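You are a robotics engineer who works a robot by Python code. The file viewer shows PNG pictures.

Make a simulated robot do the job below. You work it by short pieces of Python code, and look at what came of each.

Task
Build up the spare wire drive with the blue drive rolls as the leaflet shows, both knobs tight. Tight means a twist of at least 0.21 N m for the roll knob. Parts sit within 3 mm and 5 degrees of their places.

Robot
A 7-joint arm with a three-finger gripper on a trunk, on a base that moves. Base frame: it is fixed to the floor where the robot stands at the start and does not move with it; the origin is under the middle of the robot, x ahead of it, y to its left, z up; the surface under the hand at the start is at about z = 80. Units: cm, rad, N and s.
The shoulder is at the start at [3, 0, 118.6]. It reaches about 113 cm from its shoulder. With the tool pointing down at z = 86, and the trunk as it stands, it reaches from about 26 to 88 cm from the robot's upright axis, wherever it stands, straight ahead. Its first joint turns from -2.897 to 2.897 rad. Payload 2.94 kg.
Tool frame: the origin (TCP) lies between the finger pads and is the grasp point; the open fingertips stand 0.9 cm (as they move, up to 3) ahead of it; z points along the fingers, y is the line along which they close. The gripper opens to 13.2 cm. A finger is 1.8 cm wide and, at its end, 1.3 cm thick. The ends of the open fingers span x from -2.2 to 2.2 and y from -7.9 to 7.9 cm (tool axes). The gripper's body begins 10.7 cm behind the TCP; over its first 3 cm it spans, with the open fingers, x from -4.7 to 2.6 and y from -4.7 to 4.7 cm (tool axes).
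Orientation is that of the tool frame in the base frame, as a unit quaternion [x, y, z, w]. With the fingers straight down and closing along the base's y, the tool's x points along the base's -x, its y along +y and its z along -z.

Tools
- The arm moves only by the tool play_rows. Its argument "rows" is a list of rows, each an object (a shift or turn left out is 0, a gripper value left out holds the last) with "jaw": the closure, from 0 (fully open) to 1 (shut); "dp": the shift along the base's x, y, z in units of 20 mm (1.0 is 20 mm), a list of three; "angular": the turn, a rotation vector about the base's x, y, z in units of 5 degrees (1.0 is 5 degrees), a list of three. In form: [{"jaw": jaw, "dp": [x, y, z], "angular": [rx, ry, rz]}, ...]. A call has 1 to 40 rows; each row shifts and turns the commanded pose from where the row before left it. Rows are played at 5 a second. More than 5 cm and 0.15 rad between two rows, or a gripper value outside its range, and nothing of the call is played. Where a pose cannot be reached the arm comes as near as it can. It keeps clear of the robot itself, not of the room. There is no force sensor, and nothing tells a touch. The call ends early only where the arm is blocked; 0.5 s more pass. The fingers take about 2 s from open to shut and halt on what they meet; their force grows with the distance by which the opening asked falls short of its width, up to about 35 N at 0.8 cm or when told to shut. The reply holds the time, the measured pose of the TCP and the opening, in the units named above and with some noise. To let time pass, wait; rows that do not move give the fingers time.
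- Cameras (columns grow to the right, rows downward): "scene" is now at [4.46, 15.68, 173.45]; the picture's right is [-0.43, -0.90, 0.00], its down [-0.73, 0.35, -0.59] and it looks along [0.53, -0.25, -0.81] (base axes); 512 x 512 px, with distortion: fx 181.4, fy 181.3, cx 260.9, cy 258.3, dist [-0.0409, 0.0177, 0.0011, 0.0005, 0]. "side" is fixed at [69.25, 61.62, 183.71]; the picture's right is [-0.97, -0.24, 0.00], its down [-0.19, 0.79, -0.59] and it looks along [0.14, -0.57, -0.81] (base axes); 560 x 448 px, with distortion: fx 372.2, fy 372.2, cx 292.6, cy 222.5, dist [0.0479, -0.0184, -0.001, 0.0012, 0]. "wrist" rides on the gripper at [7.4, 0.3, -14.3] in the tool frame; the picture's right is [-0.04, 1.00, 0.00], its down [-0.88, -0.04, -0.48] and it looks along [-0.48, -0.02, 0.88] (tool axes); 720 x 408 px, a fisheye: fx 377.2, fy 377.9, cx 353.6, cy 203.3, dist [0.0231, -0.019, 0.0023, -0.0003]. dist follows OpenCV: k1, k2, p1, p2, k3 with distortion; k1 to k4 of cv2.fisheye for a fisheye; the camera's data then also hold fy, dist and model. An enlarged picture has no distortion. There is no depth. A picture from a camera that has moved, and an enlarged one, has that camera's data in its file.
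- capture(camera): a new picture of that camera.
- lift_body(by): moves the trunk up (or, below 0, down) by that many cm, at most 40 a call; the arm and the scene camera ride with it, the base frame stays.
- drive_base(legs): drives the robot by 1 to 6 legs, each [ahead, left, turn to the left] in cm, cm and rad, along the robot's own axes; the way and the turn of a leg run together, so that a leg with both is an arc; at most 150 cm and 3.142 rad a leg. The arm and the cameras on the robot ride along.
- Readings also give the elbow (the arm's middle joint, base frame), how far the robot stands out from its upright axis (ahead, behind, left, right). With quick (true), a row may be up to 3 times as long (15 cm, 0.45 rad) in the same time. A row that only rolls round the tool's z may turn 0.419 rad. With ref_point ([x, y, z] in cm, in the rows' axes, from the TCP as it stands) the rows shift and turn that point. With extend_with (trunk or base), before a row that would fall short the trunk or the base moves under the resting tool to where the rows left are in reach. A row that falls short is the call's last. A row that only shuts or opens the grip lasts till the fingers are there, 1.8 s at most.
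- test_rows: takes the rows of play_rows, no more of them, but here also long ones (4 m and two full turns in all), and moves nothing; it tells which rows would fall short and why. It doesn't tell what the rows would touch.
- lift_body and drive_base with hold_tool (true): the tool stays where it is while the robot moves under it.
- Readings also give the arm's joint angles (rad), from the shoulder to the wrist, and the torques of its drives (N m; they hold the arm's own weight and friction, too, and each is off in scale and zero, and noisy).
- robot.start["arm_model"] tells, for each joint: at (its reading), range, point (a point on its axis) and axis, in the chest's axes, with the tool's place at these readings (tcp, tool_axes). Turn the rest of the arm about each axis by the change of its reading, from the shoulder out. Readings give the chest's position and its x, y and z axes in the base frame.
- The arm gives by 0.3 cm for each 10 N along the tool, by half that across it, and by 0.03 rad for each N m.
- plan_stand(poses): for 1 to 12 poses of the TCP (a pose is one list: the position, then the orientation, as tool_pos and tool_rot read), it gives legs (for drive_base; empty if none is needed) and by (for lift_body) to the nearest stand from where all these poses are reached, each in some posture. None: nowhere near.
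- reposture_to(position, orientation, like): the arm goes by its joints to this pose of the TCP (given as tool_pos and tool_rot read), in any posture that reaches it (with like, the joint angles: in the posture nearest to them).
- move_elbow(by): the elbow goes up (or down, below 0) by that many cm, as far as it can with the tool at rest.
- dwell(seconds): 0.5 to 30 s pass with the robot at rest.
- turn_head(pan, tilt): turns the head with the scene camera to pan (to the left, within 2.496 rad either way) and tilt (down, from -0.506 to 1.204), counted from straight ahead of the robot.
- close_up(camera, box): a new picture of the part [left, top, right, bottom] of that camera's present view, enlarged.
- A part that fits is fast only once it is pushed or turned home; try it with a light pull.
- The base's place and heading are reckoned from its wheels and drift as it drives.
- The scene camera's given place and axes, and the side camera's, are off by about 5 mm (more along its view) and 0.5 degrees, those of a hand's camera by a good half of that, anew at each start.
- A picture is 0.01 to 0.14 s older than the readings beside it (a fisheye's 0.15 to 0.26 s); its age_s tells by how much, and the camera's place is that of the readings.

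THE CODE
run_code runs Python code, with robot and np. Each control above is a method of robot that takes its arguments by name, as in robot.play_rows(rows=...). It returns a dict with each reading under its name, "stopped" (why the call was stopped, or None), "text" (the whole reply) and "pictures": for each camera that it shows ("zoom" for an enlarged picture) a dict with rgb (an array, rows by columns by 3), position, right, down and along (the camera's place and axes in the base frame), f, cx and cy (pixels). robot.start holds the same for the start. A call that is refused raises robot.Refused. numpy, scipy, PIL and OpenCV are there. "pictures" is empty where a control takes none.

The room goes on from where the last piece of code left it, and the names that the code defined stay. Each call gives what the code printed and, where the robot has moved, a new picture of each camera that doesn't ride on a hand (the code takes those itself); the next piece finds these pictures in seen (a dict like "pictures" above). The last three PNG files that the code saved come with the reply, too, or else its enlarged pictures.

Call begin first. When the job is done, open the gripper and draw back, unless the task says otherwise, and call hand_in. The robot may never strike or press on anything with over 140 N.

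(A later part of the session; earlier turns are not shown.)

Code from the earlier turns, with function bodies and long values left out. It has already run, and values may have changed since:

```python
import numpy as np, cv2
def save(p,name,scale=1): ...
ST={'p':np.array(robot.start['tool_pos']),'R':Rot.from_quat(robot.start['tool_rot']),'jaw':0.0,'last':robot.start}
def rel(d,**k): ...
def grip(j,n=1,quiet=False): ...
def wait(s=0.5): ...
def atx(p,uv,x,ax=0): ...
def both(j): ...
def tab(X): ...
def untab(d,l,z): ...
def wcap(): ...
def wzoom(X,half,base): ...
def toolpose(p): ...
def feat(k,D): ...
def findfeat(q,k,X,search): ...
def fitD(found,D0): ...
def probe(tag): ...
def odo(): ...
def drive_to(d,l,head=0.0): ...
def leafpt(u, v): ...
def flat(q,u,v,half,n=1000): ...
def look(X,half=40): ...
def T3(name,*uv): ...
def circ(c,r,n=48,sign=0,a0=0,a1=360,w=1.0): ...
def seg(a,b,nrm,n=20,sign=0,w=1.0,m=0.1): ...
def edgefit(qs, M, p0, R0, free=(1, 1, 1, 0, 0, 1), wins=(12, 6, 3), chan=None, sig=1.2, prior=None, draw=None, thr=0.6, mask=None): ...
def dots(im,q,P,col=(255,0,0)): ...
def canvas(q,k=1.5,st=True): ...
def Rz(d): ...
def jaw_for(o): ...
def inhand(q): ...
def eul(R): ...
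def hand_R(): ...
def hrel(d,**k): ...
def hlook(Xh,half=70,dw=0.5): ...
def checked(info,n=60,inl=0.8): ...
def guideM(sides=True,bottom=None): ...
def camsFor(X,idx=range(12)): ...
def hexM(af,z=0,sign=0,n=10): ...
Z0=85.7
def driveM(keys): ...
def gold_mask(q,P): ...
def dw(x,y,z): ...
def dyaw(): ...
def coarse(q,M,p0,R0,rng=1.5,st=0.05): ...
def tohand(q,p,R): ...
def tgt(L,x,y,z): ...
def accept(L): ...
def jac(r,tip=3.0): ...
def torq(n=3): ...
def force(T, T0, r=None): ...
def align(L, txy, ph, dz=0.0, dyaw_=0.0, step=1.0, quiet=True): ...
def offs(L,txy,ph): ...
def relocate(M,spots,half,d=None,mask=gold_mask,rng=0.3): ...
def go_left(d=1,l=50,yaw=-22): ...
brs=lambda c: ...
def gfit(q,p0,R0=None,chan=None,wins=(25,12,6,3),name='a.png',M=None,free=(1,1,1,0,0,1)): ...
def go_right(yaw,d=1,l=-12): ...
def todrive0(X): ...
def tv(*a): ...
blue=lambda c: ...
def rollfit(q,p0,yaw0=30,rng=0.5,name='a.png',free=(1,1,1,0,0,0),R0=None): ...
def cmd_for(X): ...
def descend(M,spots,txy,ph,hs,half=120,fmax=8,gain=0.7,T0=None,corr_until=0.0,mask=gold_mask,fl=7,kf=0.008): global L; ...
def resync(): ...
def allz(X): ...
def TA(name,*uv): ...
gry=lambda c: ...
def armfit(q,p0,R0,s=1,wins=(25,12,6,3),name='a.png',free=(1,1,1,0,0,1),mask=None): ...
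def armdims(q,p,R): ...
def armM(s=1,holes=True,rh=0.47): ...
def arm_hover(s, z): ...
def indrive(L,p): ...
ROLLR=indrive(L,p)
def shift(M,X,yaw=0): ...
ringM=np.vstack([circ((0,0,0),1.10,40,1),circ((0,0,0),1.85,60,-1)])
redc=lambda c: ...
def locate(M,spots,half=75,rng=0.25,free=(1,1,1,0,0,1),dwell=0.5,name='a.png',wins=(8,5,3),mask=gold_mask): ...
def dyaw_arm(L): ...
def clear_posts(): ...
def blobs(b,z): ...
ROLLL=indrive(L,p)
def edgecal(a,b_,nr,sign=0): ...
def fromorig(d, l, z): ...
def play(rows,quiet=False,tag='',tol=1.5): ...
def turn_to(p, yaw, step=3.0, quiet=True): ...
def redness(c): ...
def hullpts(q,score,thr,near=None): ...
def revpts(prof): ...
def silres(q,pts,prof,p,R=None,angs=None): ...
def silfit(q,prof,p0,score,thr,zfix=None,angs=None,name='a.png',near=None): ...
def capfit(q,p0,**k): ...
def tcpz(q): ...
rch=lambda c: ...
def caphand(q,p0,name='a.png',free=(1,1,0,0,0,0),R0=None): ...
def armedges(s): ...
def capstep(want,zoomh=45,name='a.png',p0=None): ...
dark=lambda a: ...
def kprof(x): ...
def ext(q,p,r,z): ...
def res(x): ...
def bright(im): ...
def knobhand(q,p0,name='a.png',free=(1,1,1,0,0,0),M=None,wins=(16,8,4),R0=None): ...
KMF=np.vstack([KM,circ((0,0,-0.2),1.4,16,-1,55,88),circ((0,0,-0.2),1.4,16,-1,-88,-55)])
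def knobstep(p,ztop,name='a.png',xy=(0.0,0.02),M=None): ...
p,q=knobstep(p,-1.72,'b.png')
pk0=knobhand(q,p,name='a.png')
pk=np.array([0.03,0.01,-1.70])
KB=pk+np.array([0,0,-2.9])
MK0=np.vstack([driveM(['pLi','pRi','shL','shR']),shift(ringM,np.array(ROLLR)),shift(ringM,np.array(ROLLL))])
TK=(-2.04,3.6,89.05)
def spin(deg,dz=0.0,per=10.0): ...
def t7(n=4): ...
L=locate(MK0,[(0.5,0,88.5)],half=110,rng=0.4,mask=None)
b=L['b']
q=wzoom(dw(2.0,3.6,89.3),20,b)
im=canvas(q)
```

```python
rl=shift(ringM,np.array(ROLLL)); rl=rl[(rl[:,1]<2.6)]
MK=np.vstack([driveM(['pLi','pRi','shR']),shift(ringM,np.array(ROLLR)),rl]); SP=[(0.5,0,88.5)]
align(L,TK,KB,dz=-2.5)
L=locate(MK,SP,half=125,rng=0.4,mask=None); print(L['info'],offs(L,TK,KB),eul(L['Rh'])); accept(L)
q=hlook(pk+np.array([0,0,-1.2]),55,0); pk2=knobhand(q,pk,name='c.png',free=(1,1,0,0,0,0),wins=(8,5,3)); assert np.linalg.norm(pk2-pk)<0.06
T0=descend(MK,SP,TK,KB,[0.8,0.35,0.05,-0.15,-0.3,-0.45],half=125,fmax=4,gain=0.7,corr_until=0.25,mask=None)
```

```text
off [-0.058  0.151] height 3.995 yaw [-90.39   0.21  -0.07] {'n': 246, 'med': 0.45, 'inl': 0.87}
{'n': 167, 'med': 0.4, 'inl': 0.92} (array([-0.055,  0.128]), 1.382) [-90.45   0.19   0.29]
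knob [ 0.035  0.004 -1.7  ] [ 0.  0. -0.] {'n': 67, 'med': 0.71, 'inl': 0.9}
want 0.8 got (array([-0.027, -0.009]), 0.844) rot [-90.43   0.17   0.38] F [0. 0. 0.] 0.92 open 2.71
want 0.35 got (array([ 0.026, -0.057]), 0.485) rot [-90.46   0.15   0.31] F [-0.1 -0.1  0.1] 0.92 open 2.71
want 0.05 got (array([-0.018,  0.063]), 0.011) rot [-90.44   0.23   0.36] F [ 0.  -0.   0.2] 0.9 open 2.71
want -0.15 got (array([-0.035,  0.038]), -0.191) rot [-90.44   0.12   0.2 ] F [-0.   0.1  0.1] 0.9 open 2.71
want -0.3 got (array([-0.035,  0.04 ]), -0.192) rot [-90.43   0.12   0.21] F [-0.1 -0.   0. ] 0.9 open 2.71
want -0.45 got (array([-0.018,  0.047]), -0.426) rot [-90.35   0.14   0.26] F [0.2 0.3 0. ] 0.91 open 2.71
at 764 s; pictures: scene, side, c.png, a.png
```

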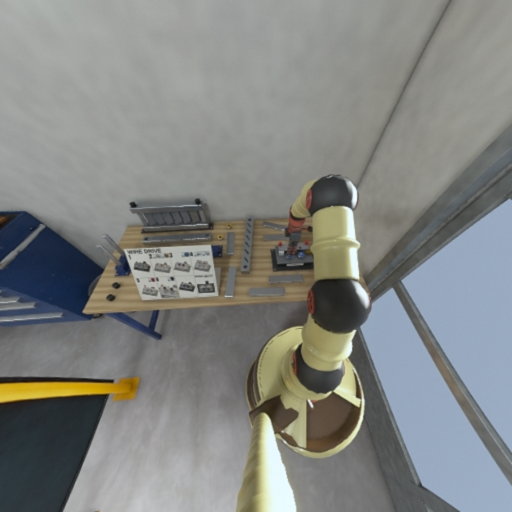

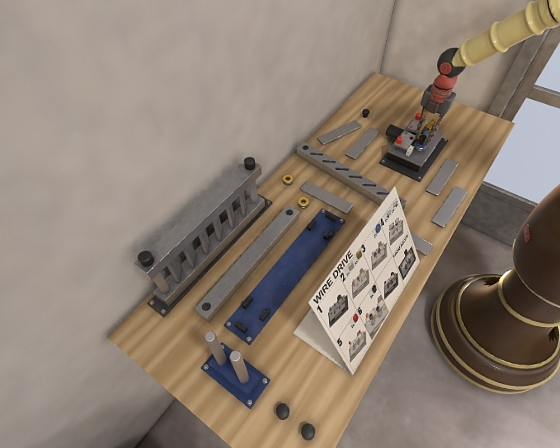

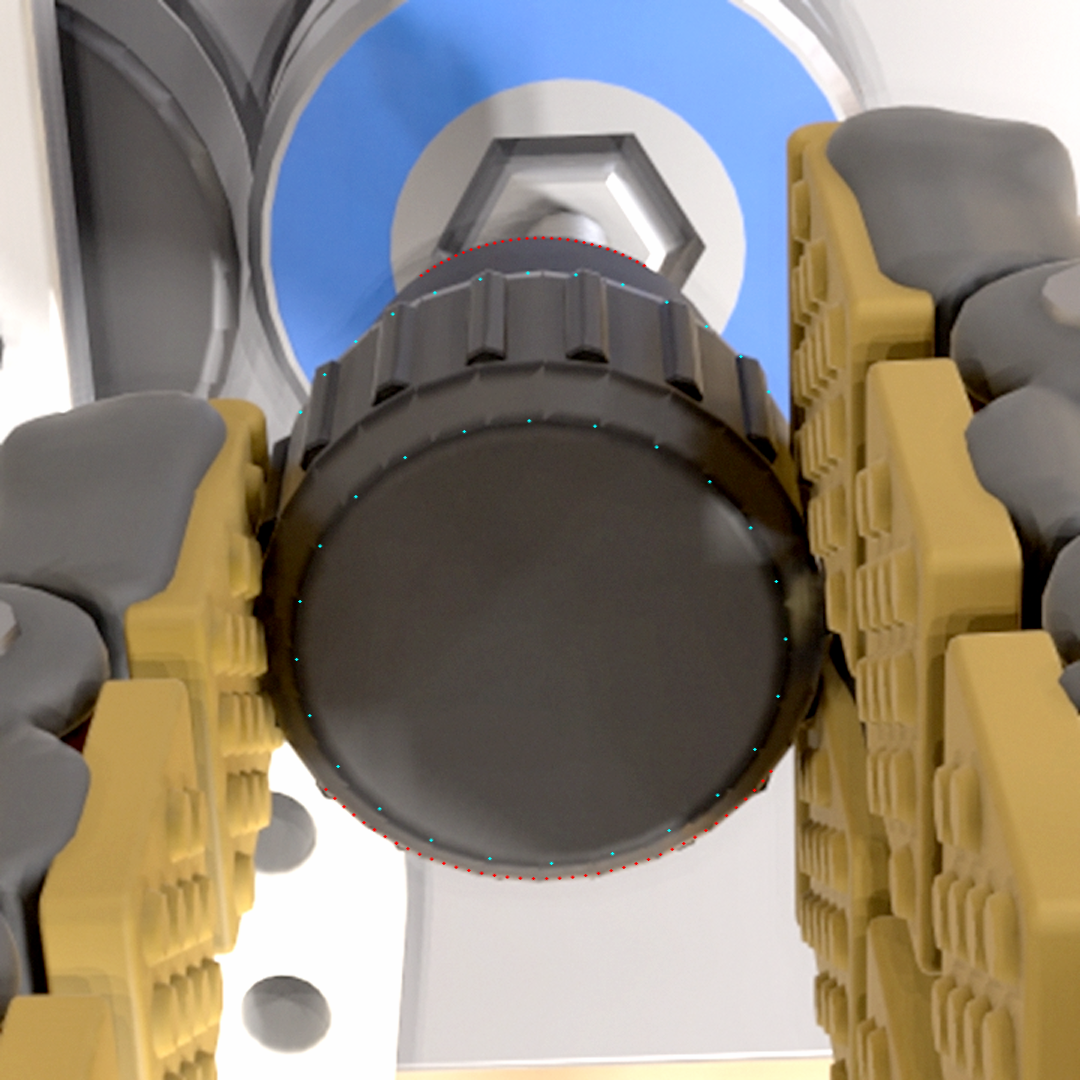

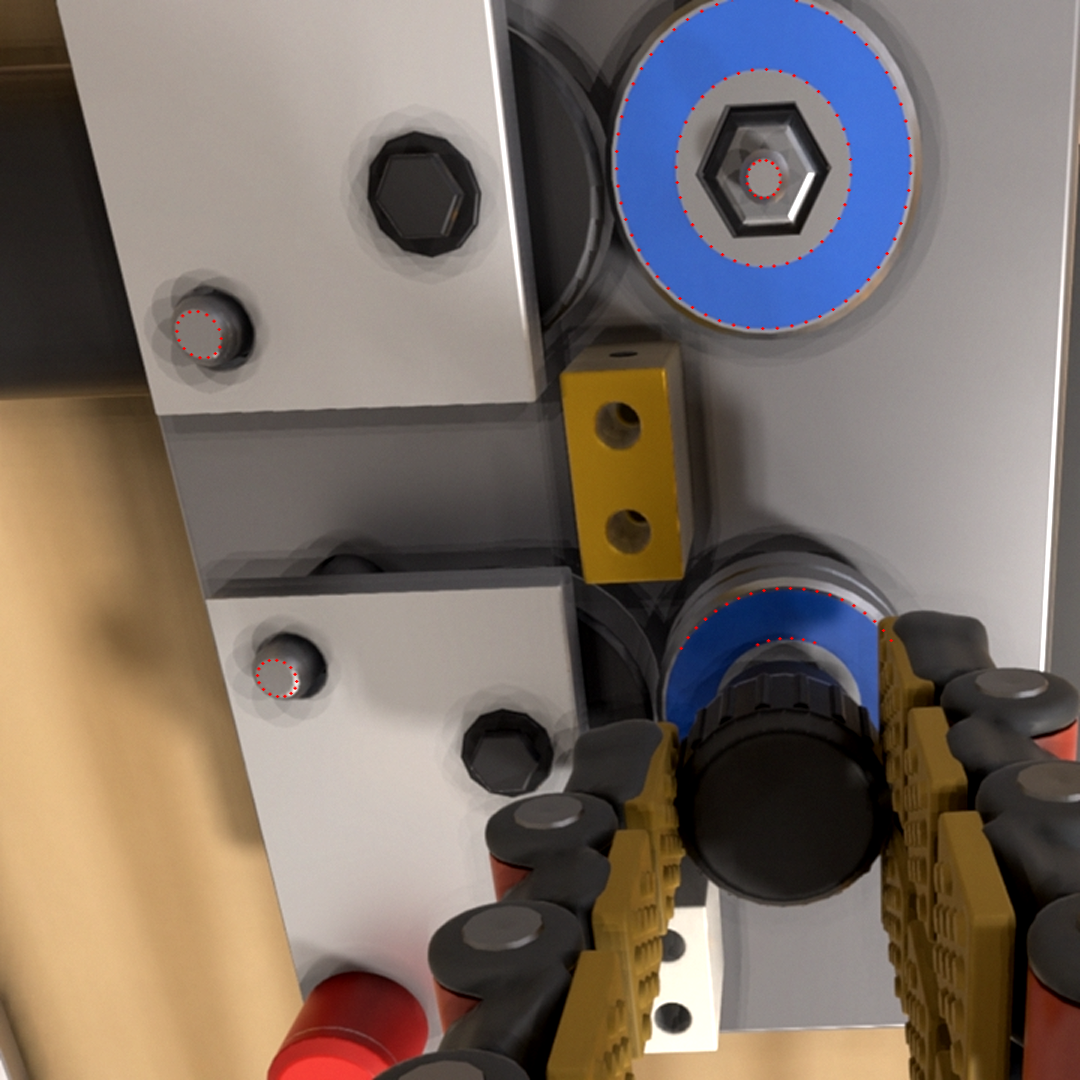

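```python
for i in range(8):
    rel([0,0,-0.1],step=0.25,quiet=True)
    T=torq(2); L=relocate(MK,SP,125,None,None); F=force(T,T0)
    print(i,round(ST['p'][2],2),offs(L,TK,KB),eul(L['Rh']),F,T[6],ST['last']['opening'])
    if F[2]>3.5: break
q=hlook(pk+np.array([0,0,-1.2]),55,0); pk2=knobhand(q,pk,name='c.png',free=(1,1,0,0,0,0),wins=(8,5,3))
```

```text
0 92.79 (array([-0.032,  0.036]), -0.604) [-90.27   0.19   0.32] [-0.2 -0.1  0.1] 0.21000000000000002 2.71
1 92.69 (array([-0.017,  0.027]), -0.724) [-90.34   0.1    0.23] [ 0.6  0.8 -0.1] 0.21500000000000002 2.71
2 92.59 (array([-0.05 ,  0.011]), -0.845) [-90.26   0.24   0.38] [-0.8 -1.2 -1.6] 0.265 2.71
3 92.49 (array([-0.051,  0.009]), -0.849) [-90.29   0.27   0.19] [ 0.9  0.7 -0. ] 0.22999999999999998 2.71
4 92.39 (array([-0.052,  0.009]), -0.849) [-90.28   0.31   0.15] [1.6 2.  2.6] 0.26 2.71
5 92.29 (array([-0.052,  0.01 ]), -0.851) [-90.27   0.32   0.14] [1.4 2.7 4.7] 0.28500000000000003 2.71
knob [ 0.023  0.011 -1.7  ] [ 0.  0. -0.] {'n': 65, 'med': 0.59, 'inl': 0.88}
at 773 s; pictures: scene, side, a.png, c.png
```

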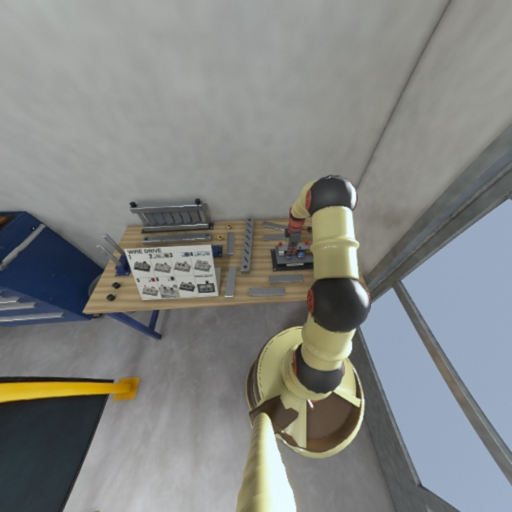

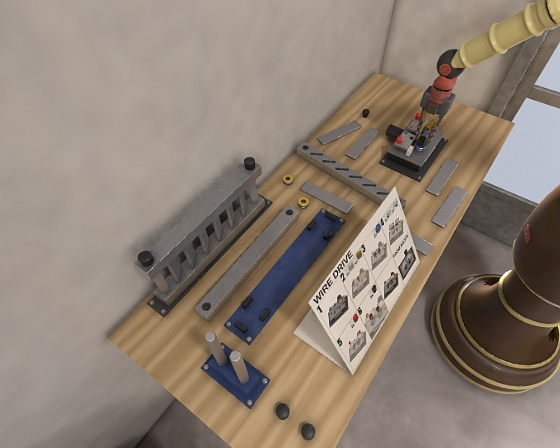

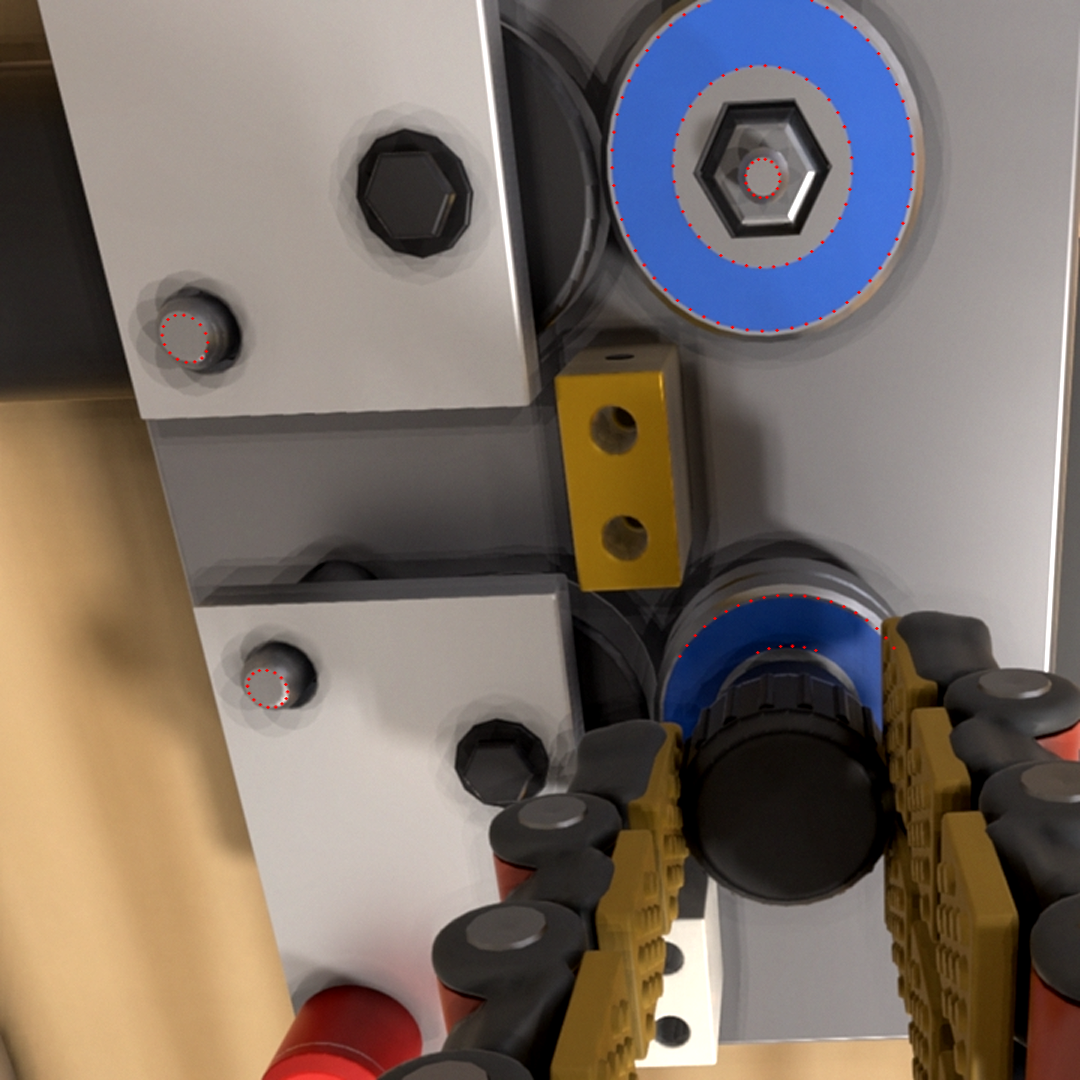

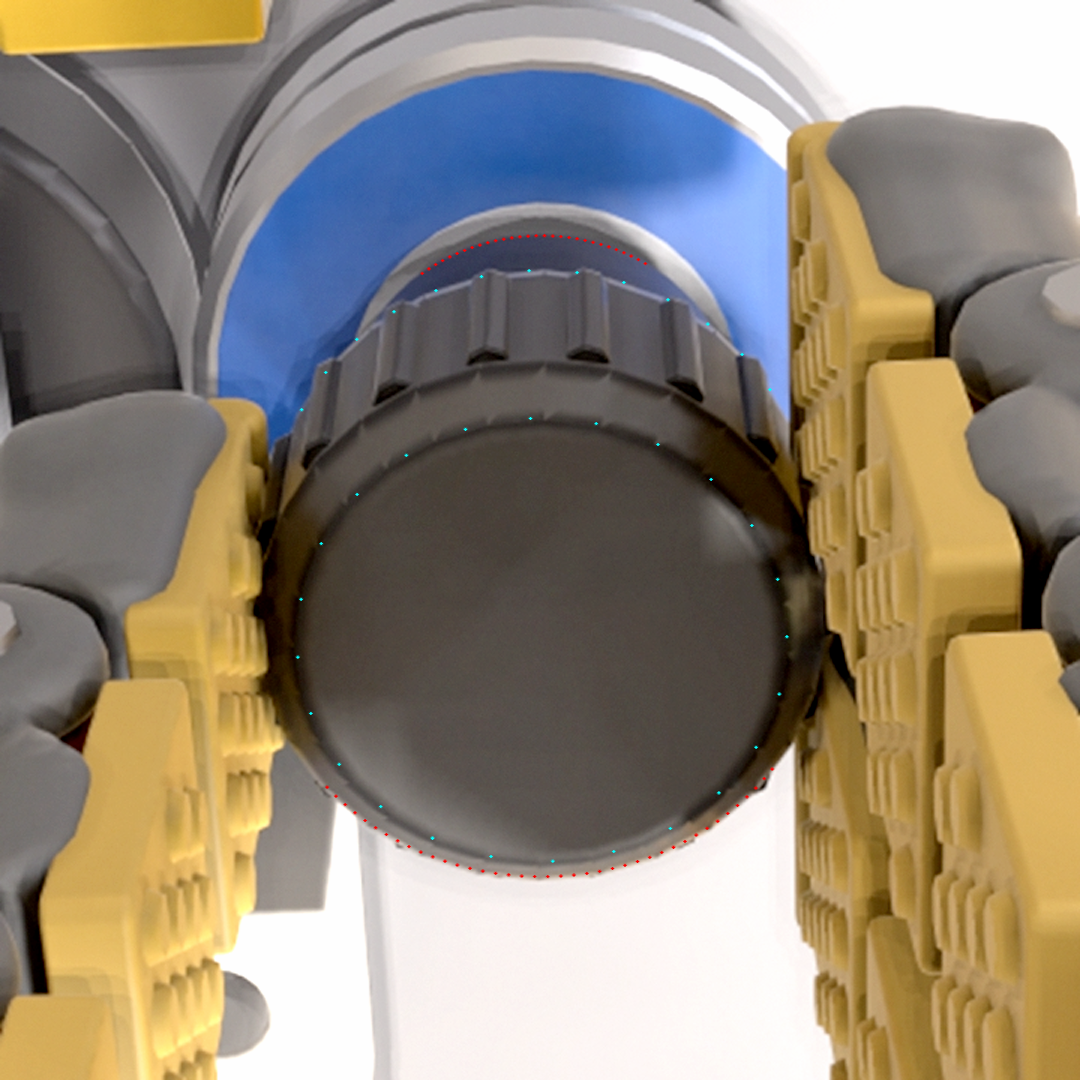

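```python
T7=0.24
def screw(total,step=10,dz_per_turn=0.0,lim=0.15,jmax=2.85,verbose=True):
    done=0; log=[]
    while done<total-1e-6:
        st=min(step,total-done)
        if ST['last']['joint angles'][6]+np.radians(st)>jmax: print('wrist range'); break
        r=spin(-st,-dz_per_turn*st/360); done+=st
        t=r['joint torques'][6]-T7
        log.append((done,round(t,2)))
        if abs(t)>lim:
            t=t7(2).mean()-T7; log.append(('recheck',round(t,2)))
            if abs(t)>lim: break
    if verbose: print(log); print('turned',done,'j7',ST['last']['joint angles'][6],'z',ST['last']['tool_pos'][2],'open',ST['last']['opening'])
    return done,t
rel([0,0,0.08],quiet=True)
turned,t=screw(90)
T=torq(2); print(force(T,T0))
q=hlook(pk+np.array([0,0,-1.2]),55,0); pk2=knobhand(q,pk,name='c.png',free=(1,1,0,0,0,0),wins=(8,5,3))
```

```text
[(10, 0.07), (20, 0.06), (30, -0.07), (40, -0.09), (50, 0.07), (60, -0.04), (70, -0.09), (80, 0.08), (90, -0.06)]
turned 90 j7 -0.117 z 92.71 open 2.71
[-1.2  4.3  2. ]
knob [ 0.019  0.014 -1.7  ] [ 0.  0. -0.] {'n': 68, 'med': 0.54, 'inl': 0.87}
at 779 s; pictures: scene, side, c.png
```

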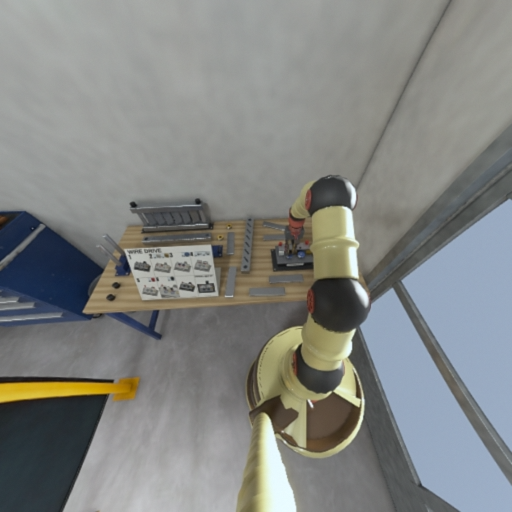

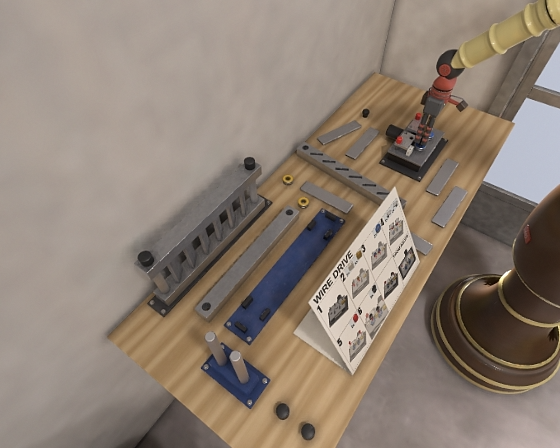

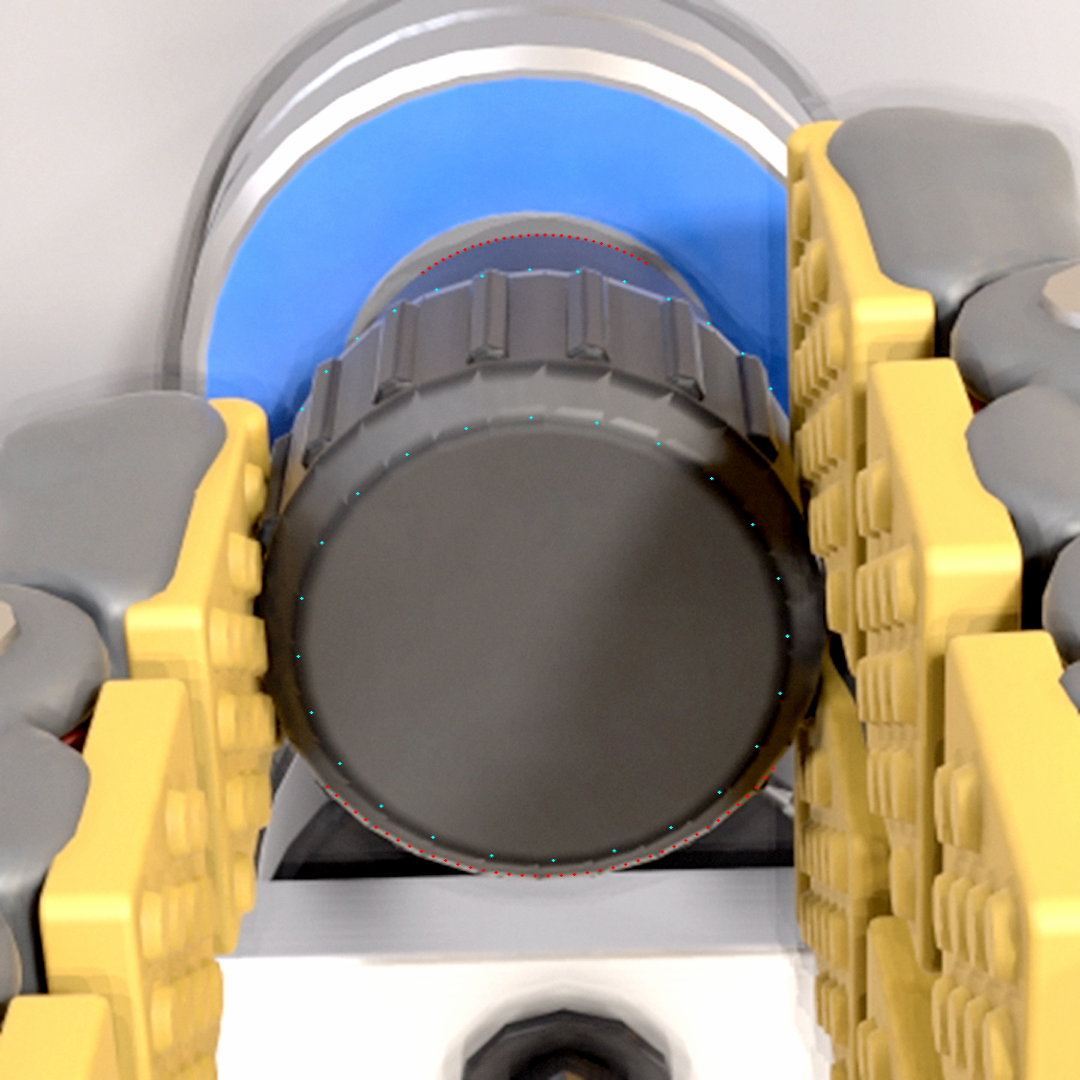

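```python
d,t=screw(165,step=7.5,dz_per_turn=0.12,lim=0.16); turned+=d
T=torq(2); print(force(T,T0),T[6]-T7,turned)
q=hlook(pk+np.array([0,0,-1.2]),55,0); pk2=knobhand(q,pk,name='c.png',free=(1,1,0,0,0,0),wins=(8,5,3))
```

```text
[(7.5, -0.01), (15.0, -0.08), (22.5, -0.1), (30.0, -0.03), (37.5, 0.0), (45.0, -0.09), (52.5, -0.01), (60.0, 0.03), (67.5, 0.01), (75.0, 0.0), (82.5, -0.07), (90.0, 0.03), (97.5, 0.0), (105.0, 0.05), (112.5, 0.0), (120.0, -0.02), (127.5, -0.02), (135.0, -0.1), (142.5, -0.06), (150.0, 0.02), (157.5, 0.02), (165.0, 0.0)]
turned 165.0 j7 2.754 z 92.76 open 2.71
[ 0.  -4.   1.8] -0.05499999999999999 255.0
knob [ 0.012  0.015 -1.7  ] [ 0.  0. -0.] {'n': 69, 'med': 0.75, 'inl': 0.75}
at 792 s; pictures: scene, side, c.png
```

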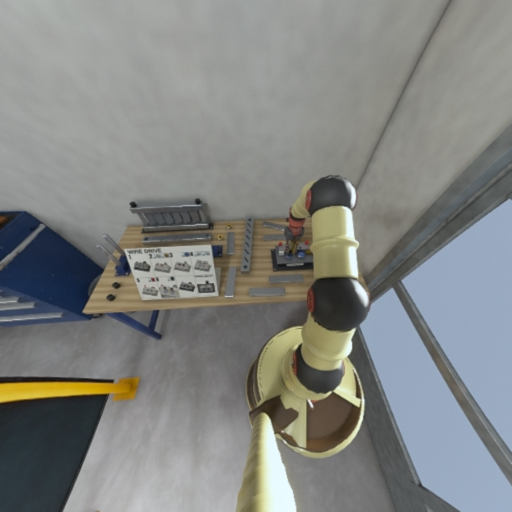

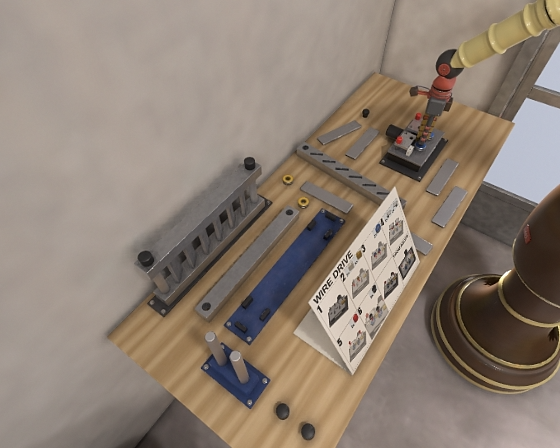

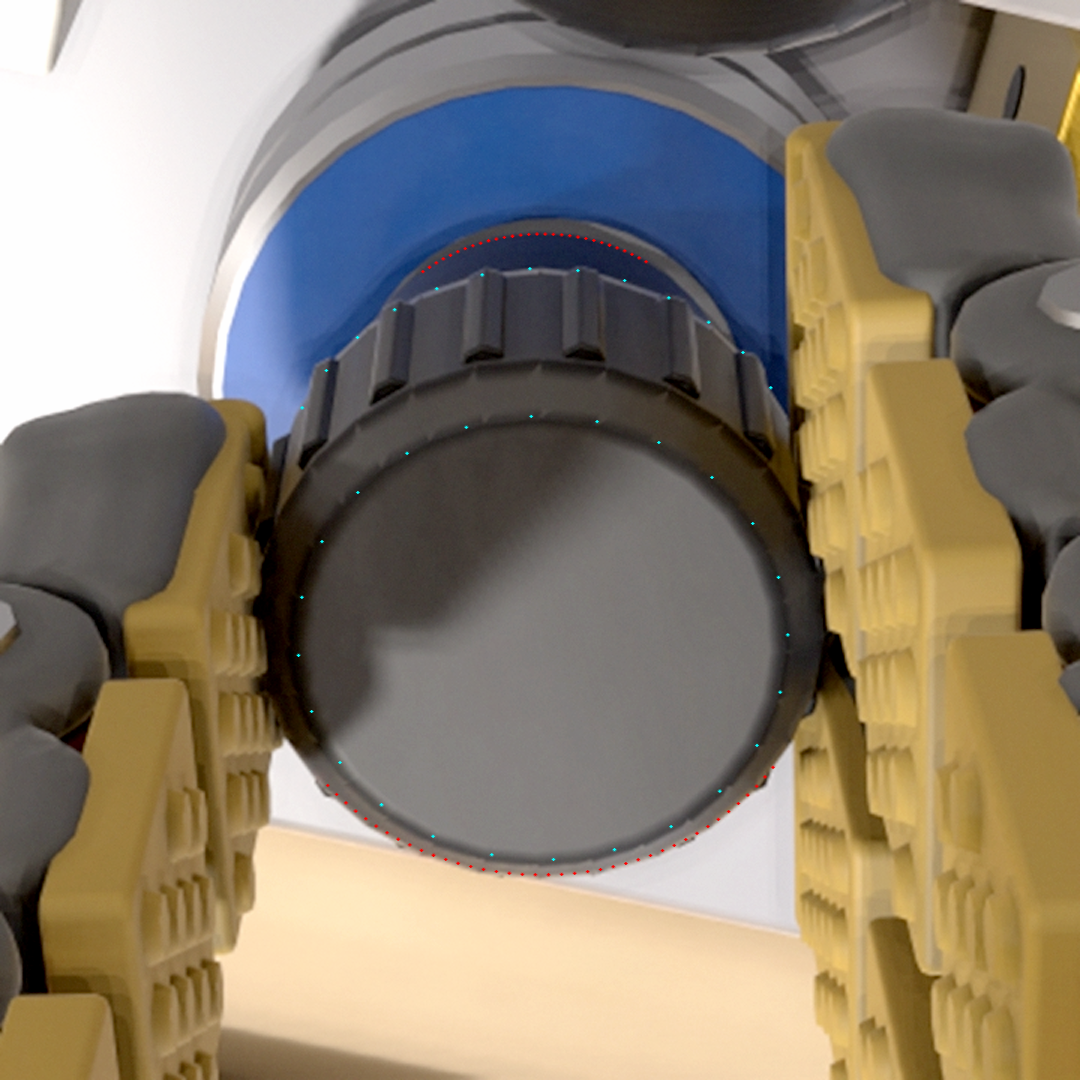

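```python
rel([0,0,0.1],quiet=True)
ZG=ST['p'].copy()
grip(jaw_for(3.9)); wait(0.5)
rel([0,0,1.8],step=1.0,quiet=True)
spin(255,per=12)
L=locate(MK,SP,half=125,rng=0.4,mask=None); print(L['info'],eul(L['Rh'])); accept(L)
def knob_in_drive(L,txy,ztop,name='b.png'):
    p0=L['Rh'].apply(np.array([txy[0],txy[1],ztop-Z0]))+L['ph']
    q=hlook(p0+np.array([0,0,-1.2]),55,0); p=knobhand(q,p0,name=name,wins=(14,8,4),M=KMF)
    kd=L['Rh'].inv().apply(p-L['ph'])+[0,0,Z0]
    p2=knobhand(q,p0,name=None,wins=(14,8,4),M=KMF,free=(0,0,1,0,0,0))
    print('knob in drive',kd,'on-axis top z',ztop+p2[2]-p0[2]); return p,p2
p,p2=knob_in_drive(L,TK,91.0)
```

```text
grip t 793.1 pos [51.33, -50.45, 92.64] err [-0.56  0.89  0.22] yaw [176.91   0.33   0.58] roterr [0.58 0.33 0.35] open 3.9 stop None
{'n': 171, 'med': 0.34, 'inl': 0.92} [-90.58   0.26  -0.03]
knob [-0.166  0.017 -3.069] [ 0.  0. -0.] {'n': 100, 'med': 1.49, 'inl': 0.51}
knob [ 0.015 -0.014 -3.407] [ 0.  0. -0.] {'n': 86, 'med': 1.3, 'inl': 0.57}
knob in drive [-2.069  3.416 91.435] on-axis top z 91.09669809534185
at 800 s; pictures: scene, side, a.png, b.png
```

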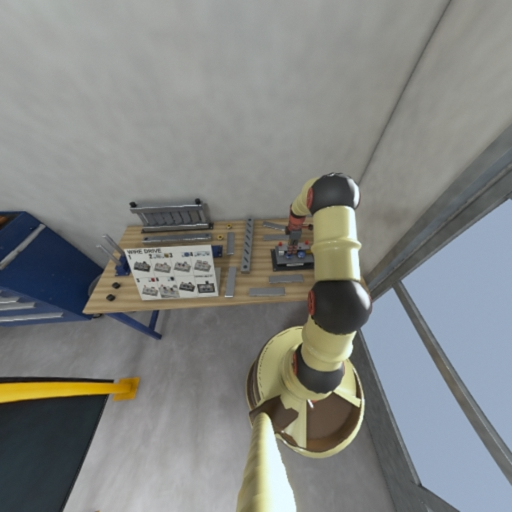

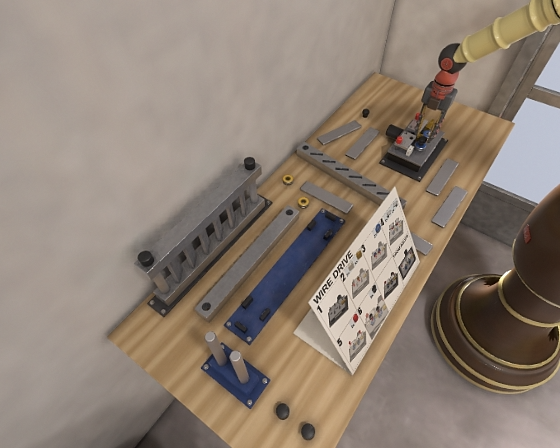

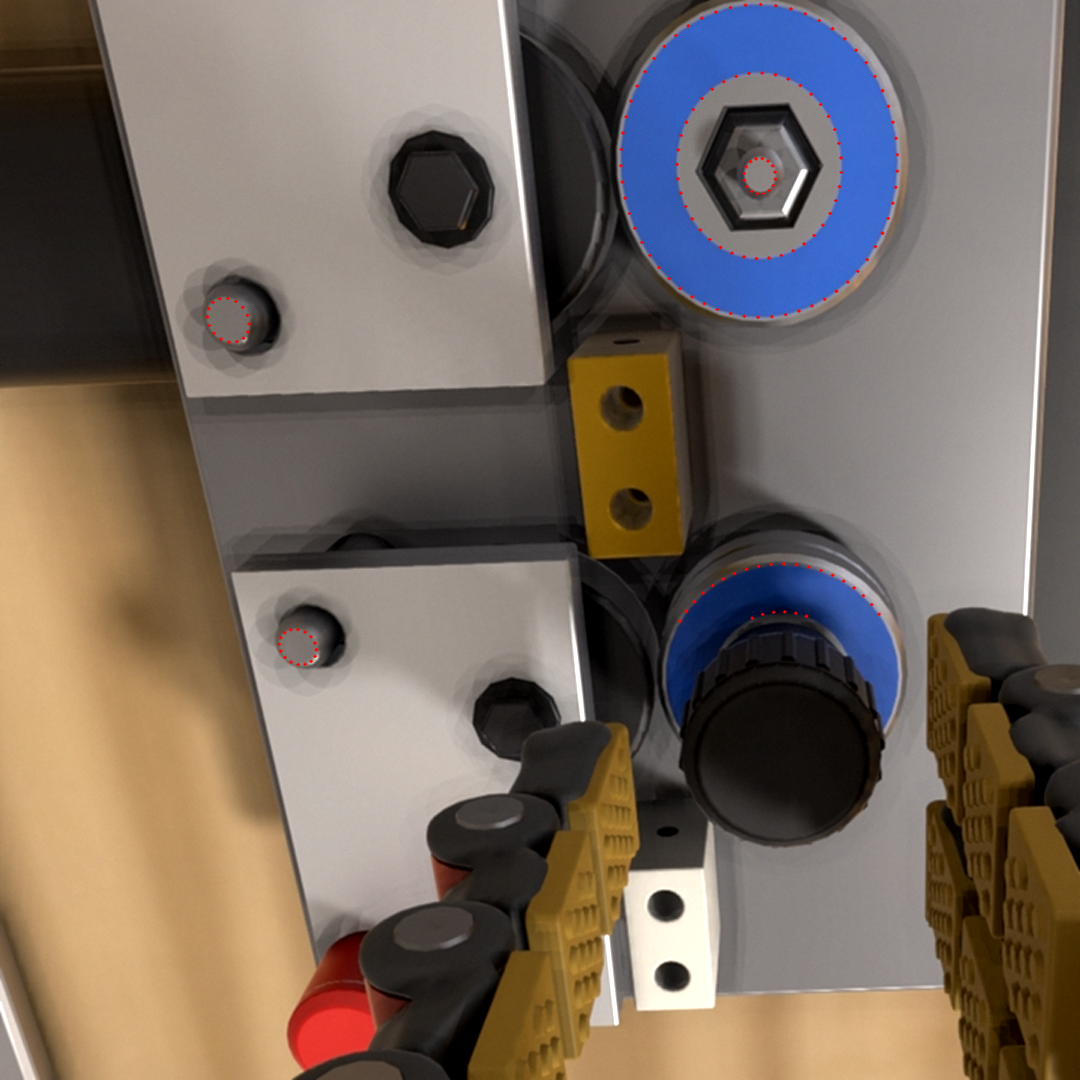

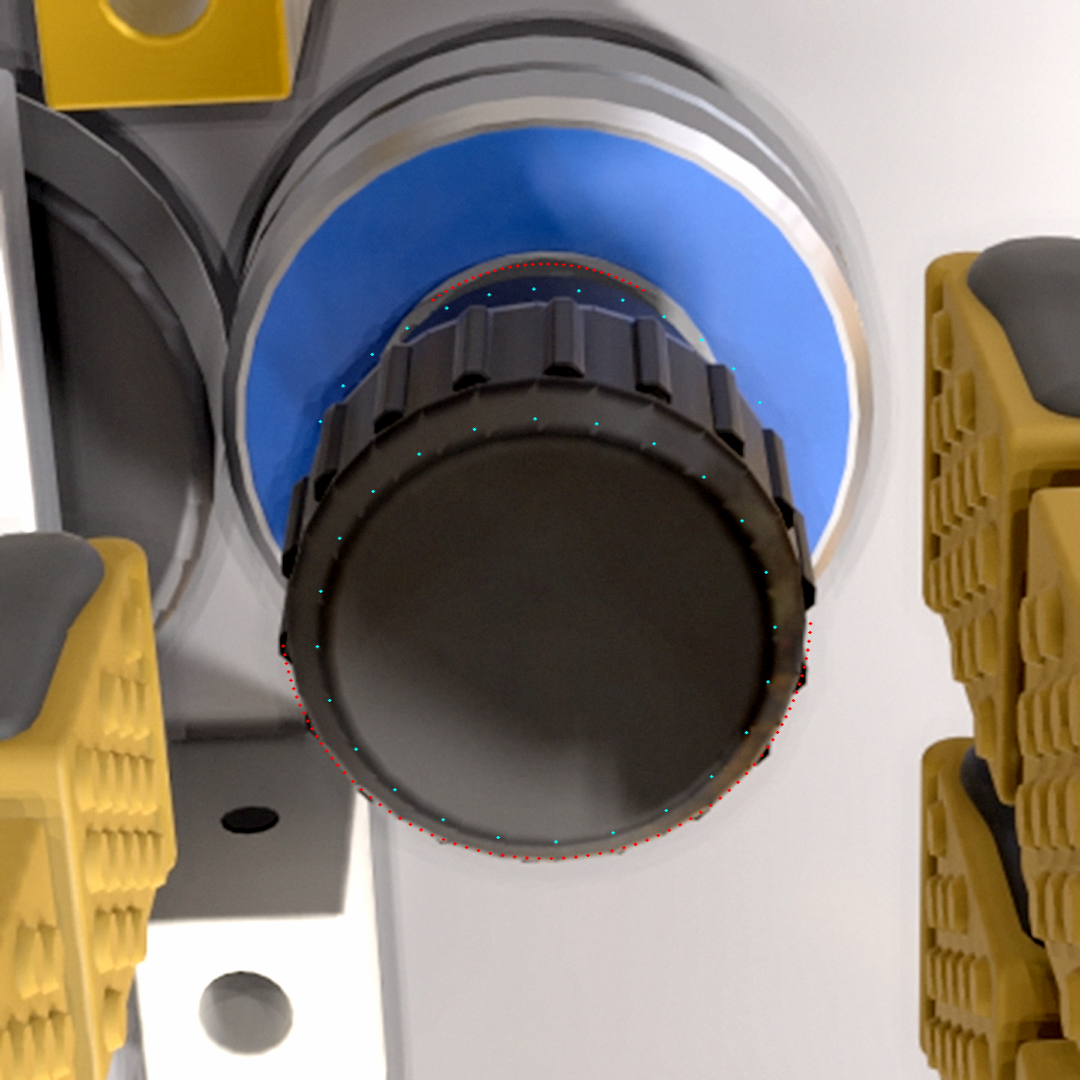

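```python
def regrip(zc,jstart=-2.8,lifted=True):
    j=ST['last']['joint angles'][6]
    spin(np.degrees(j-jstart),per=14)
    rel([0,0,zc-ST['p'][2]],step=0.6,quiet=True)
    grip(jaw_for(1.9),quiet=True); wait(0.5)
    print('gripped',ST['last']['opening'],'j7',ST['last']['joint angles'][6],'t',ST['last']['joint torques'][6]-T7)
def letgo():
    grip(jaw_for(3.9),quiet=True); wait(0.5); rel([0,0,1.8],step=1.0,quiet=True)
def kpic(name,zt=-1.8):
    q=hlook(np.array([0,0,zt-1.2]),55,0); q2=dict(q); q2['rgb']=bright(q['rgb']); save(canvas(q2),name); return q
regrip(92.50)
qa=kpic('a.png')
d,t=screw(322,step=7,dz_per_turn=0.12,lim=0.16); turned+=d
T=torq(2); print(force(T,T0),T[6]-T7,turned)
qb=kpic('b.png')
```

```text
gripped 2.73 j7 -2.806 t 0.020000000000000018
[(7, -0.08), (14, -0.06), (21, -0.09), (28, -0.12), (35, -0.07), (42, 0.06), (49, -0.06), (56, 0.01), (63, -0.04), (70, -0.05), (77, -0.03), (84, -0.04), (91, 0.04), (98, 0.02), (105, -0.05), (112, -0.07), (119, -0.07), (126, -0.08), (133, -0.05), (140, -0.12), (147, 0.03), (154, 0.0), (161, -0.01), (168, -0.03), (175, 0.03), (182, 0.0), (189, -0.01), (196, -0.24), ('recheck', np.float64(0.01)), (203, -0.07), (210, -0.02), (217, 0.03), (224, -0.05), (231, -0.05), (238, -0.05), (245, -0.04), (252, -0.07), (259, -0.01), (266, 0.07), (273, 0.03), (280, -0.04), (287, -0.02), (294, -0.12), (301, -0.06), (308, -0.14), (315, -0.06), (322, 0.05)]
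turned 322 j7 2.817 z 92.49 open 2.73
[-1.8 -1.5 -3.6] -0.014999999999999986 577.0
at 832 s; pictures: scene, side, a.png, b.png
```

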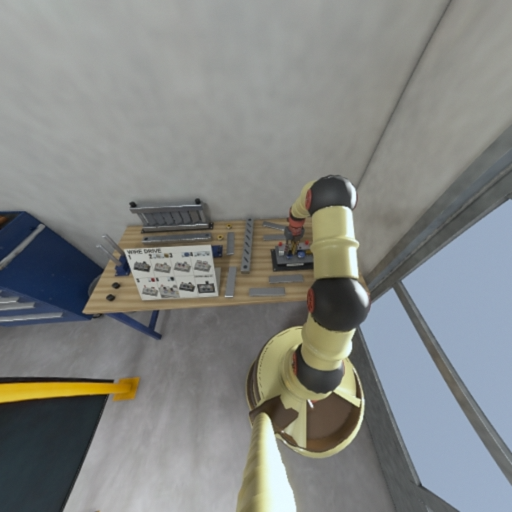

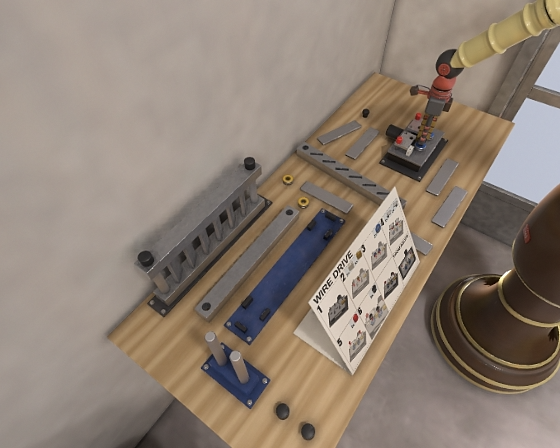

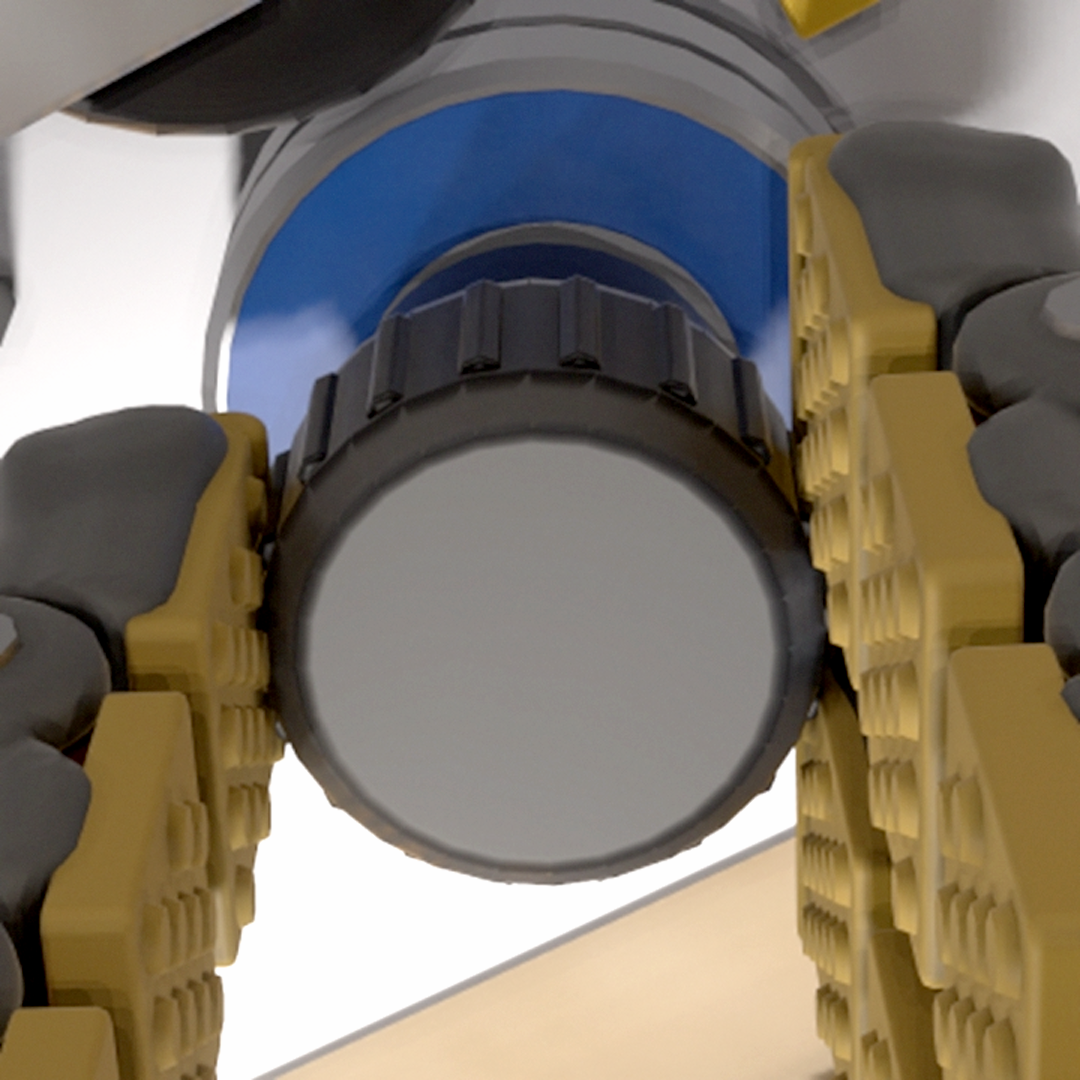

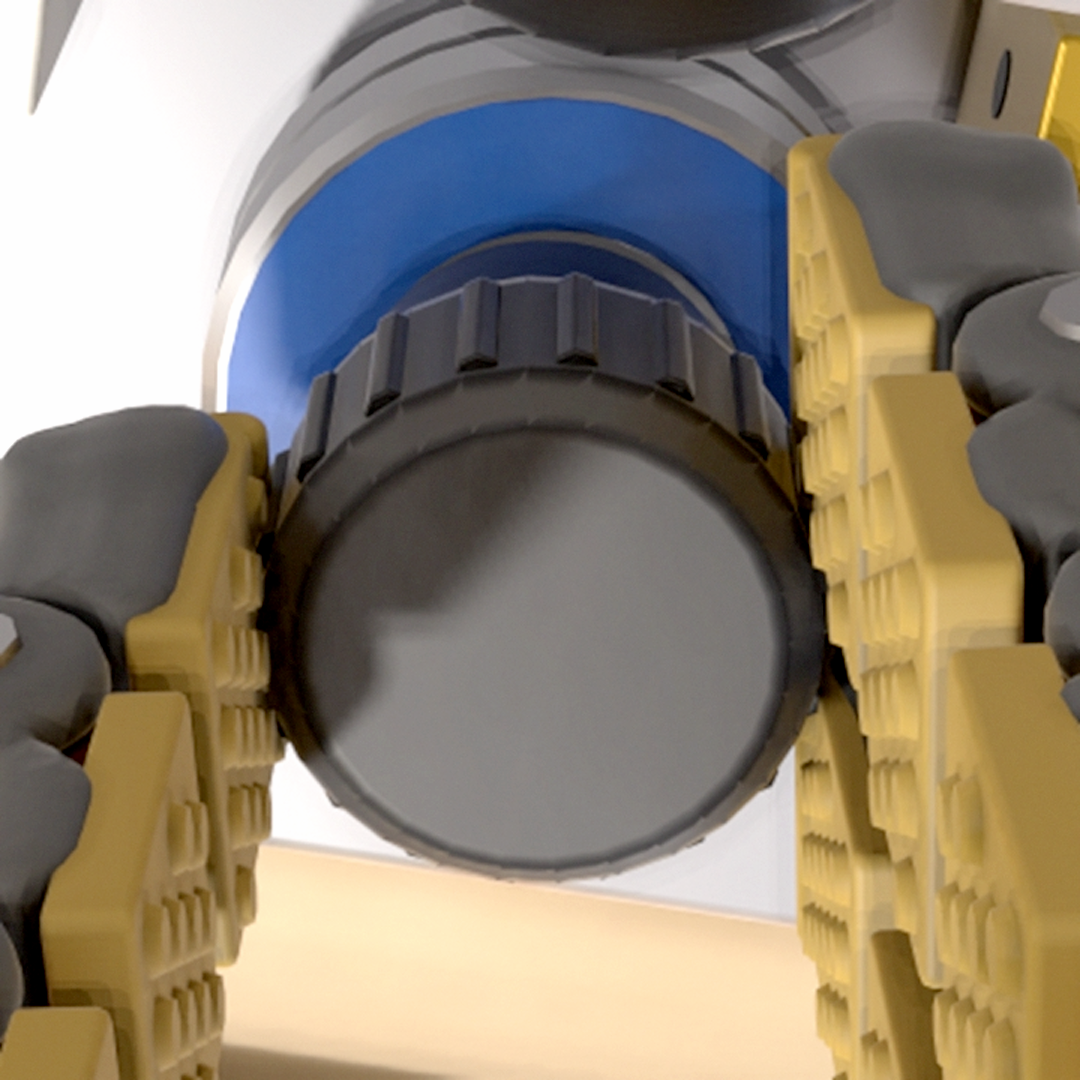

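```python
rel([0,0,-0.08],quiet=True)
letgo(); regrip(92.38)
qa=kpic('a.png')
d,t=screw(320,step=5,dz_per_turn=0.125,lim=0.16); turned+=d
T=torq(3); print(force(T,T0),T[6]-T7,turned)
qb=kpic('b.png')
```

```text
gripped 2.7 j7 -2.803 t 0.06
[(5, 0.0), (10, 0.0), (15, 0.01), (20, 0.01), (25, -0.01), (30, 0.06), (35, 0.0), (40, 0.0), (45, 0.0), (50, 0.06), (55, -0.01), (60, 0.05), (65, 0.01), (70, 0.05), (75, 0.0), (80, 0.02), (85, 0.0), (90, 0.01), (95, 0.0), (100, -0.02), (105, -0.04), (110, 0.05), (115, 0.06), (120, 0.05), (125, -0.02), (130, -0.05), (135, 0.03), (140, -0.02), (145, -0.01), (150, 0.01), (155, 0.02), (160, 0.04), (165, 0.01), (170, 0.02), (175, -0.05), (180, 0.01), (185, 0.0), (190, 0.01), (195, -0.02), (200, -0.05), (205, 0.01), (210, -0.02), (215, 0.01), (220, -0.09), (225, 0.0), (230, -0.09), (235, 0.03), (240, -0.04), (245, 0.05), (250, -0.01), (255, 0.02), (260, 0.06), (265, 0.03), (270, 0.03), (275, 0.01), (280, -0.02), (285, -0.02), (290, 0.01), (295, -0.02), (300, 0.0), (305, 0.0), (310, 0.0), (315, 0.04), (320, 0.03)]
turned 320 j7 2.784 z 92.59 open 2.7
[-2.2 -1.2 -3.4] 0.0 897.0
at 878 s; pictures: scene, side, a.png, b.png
```

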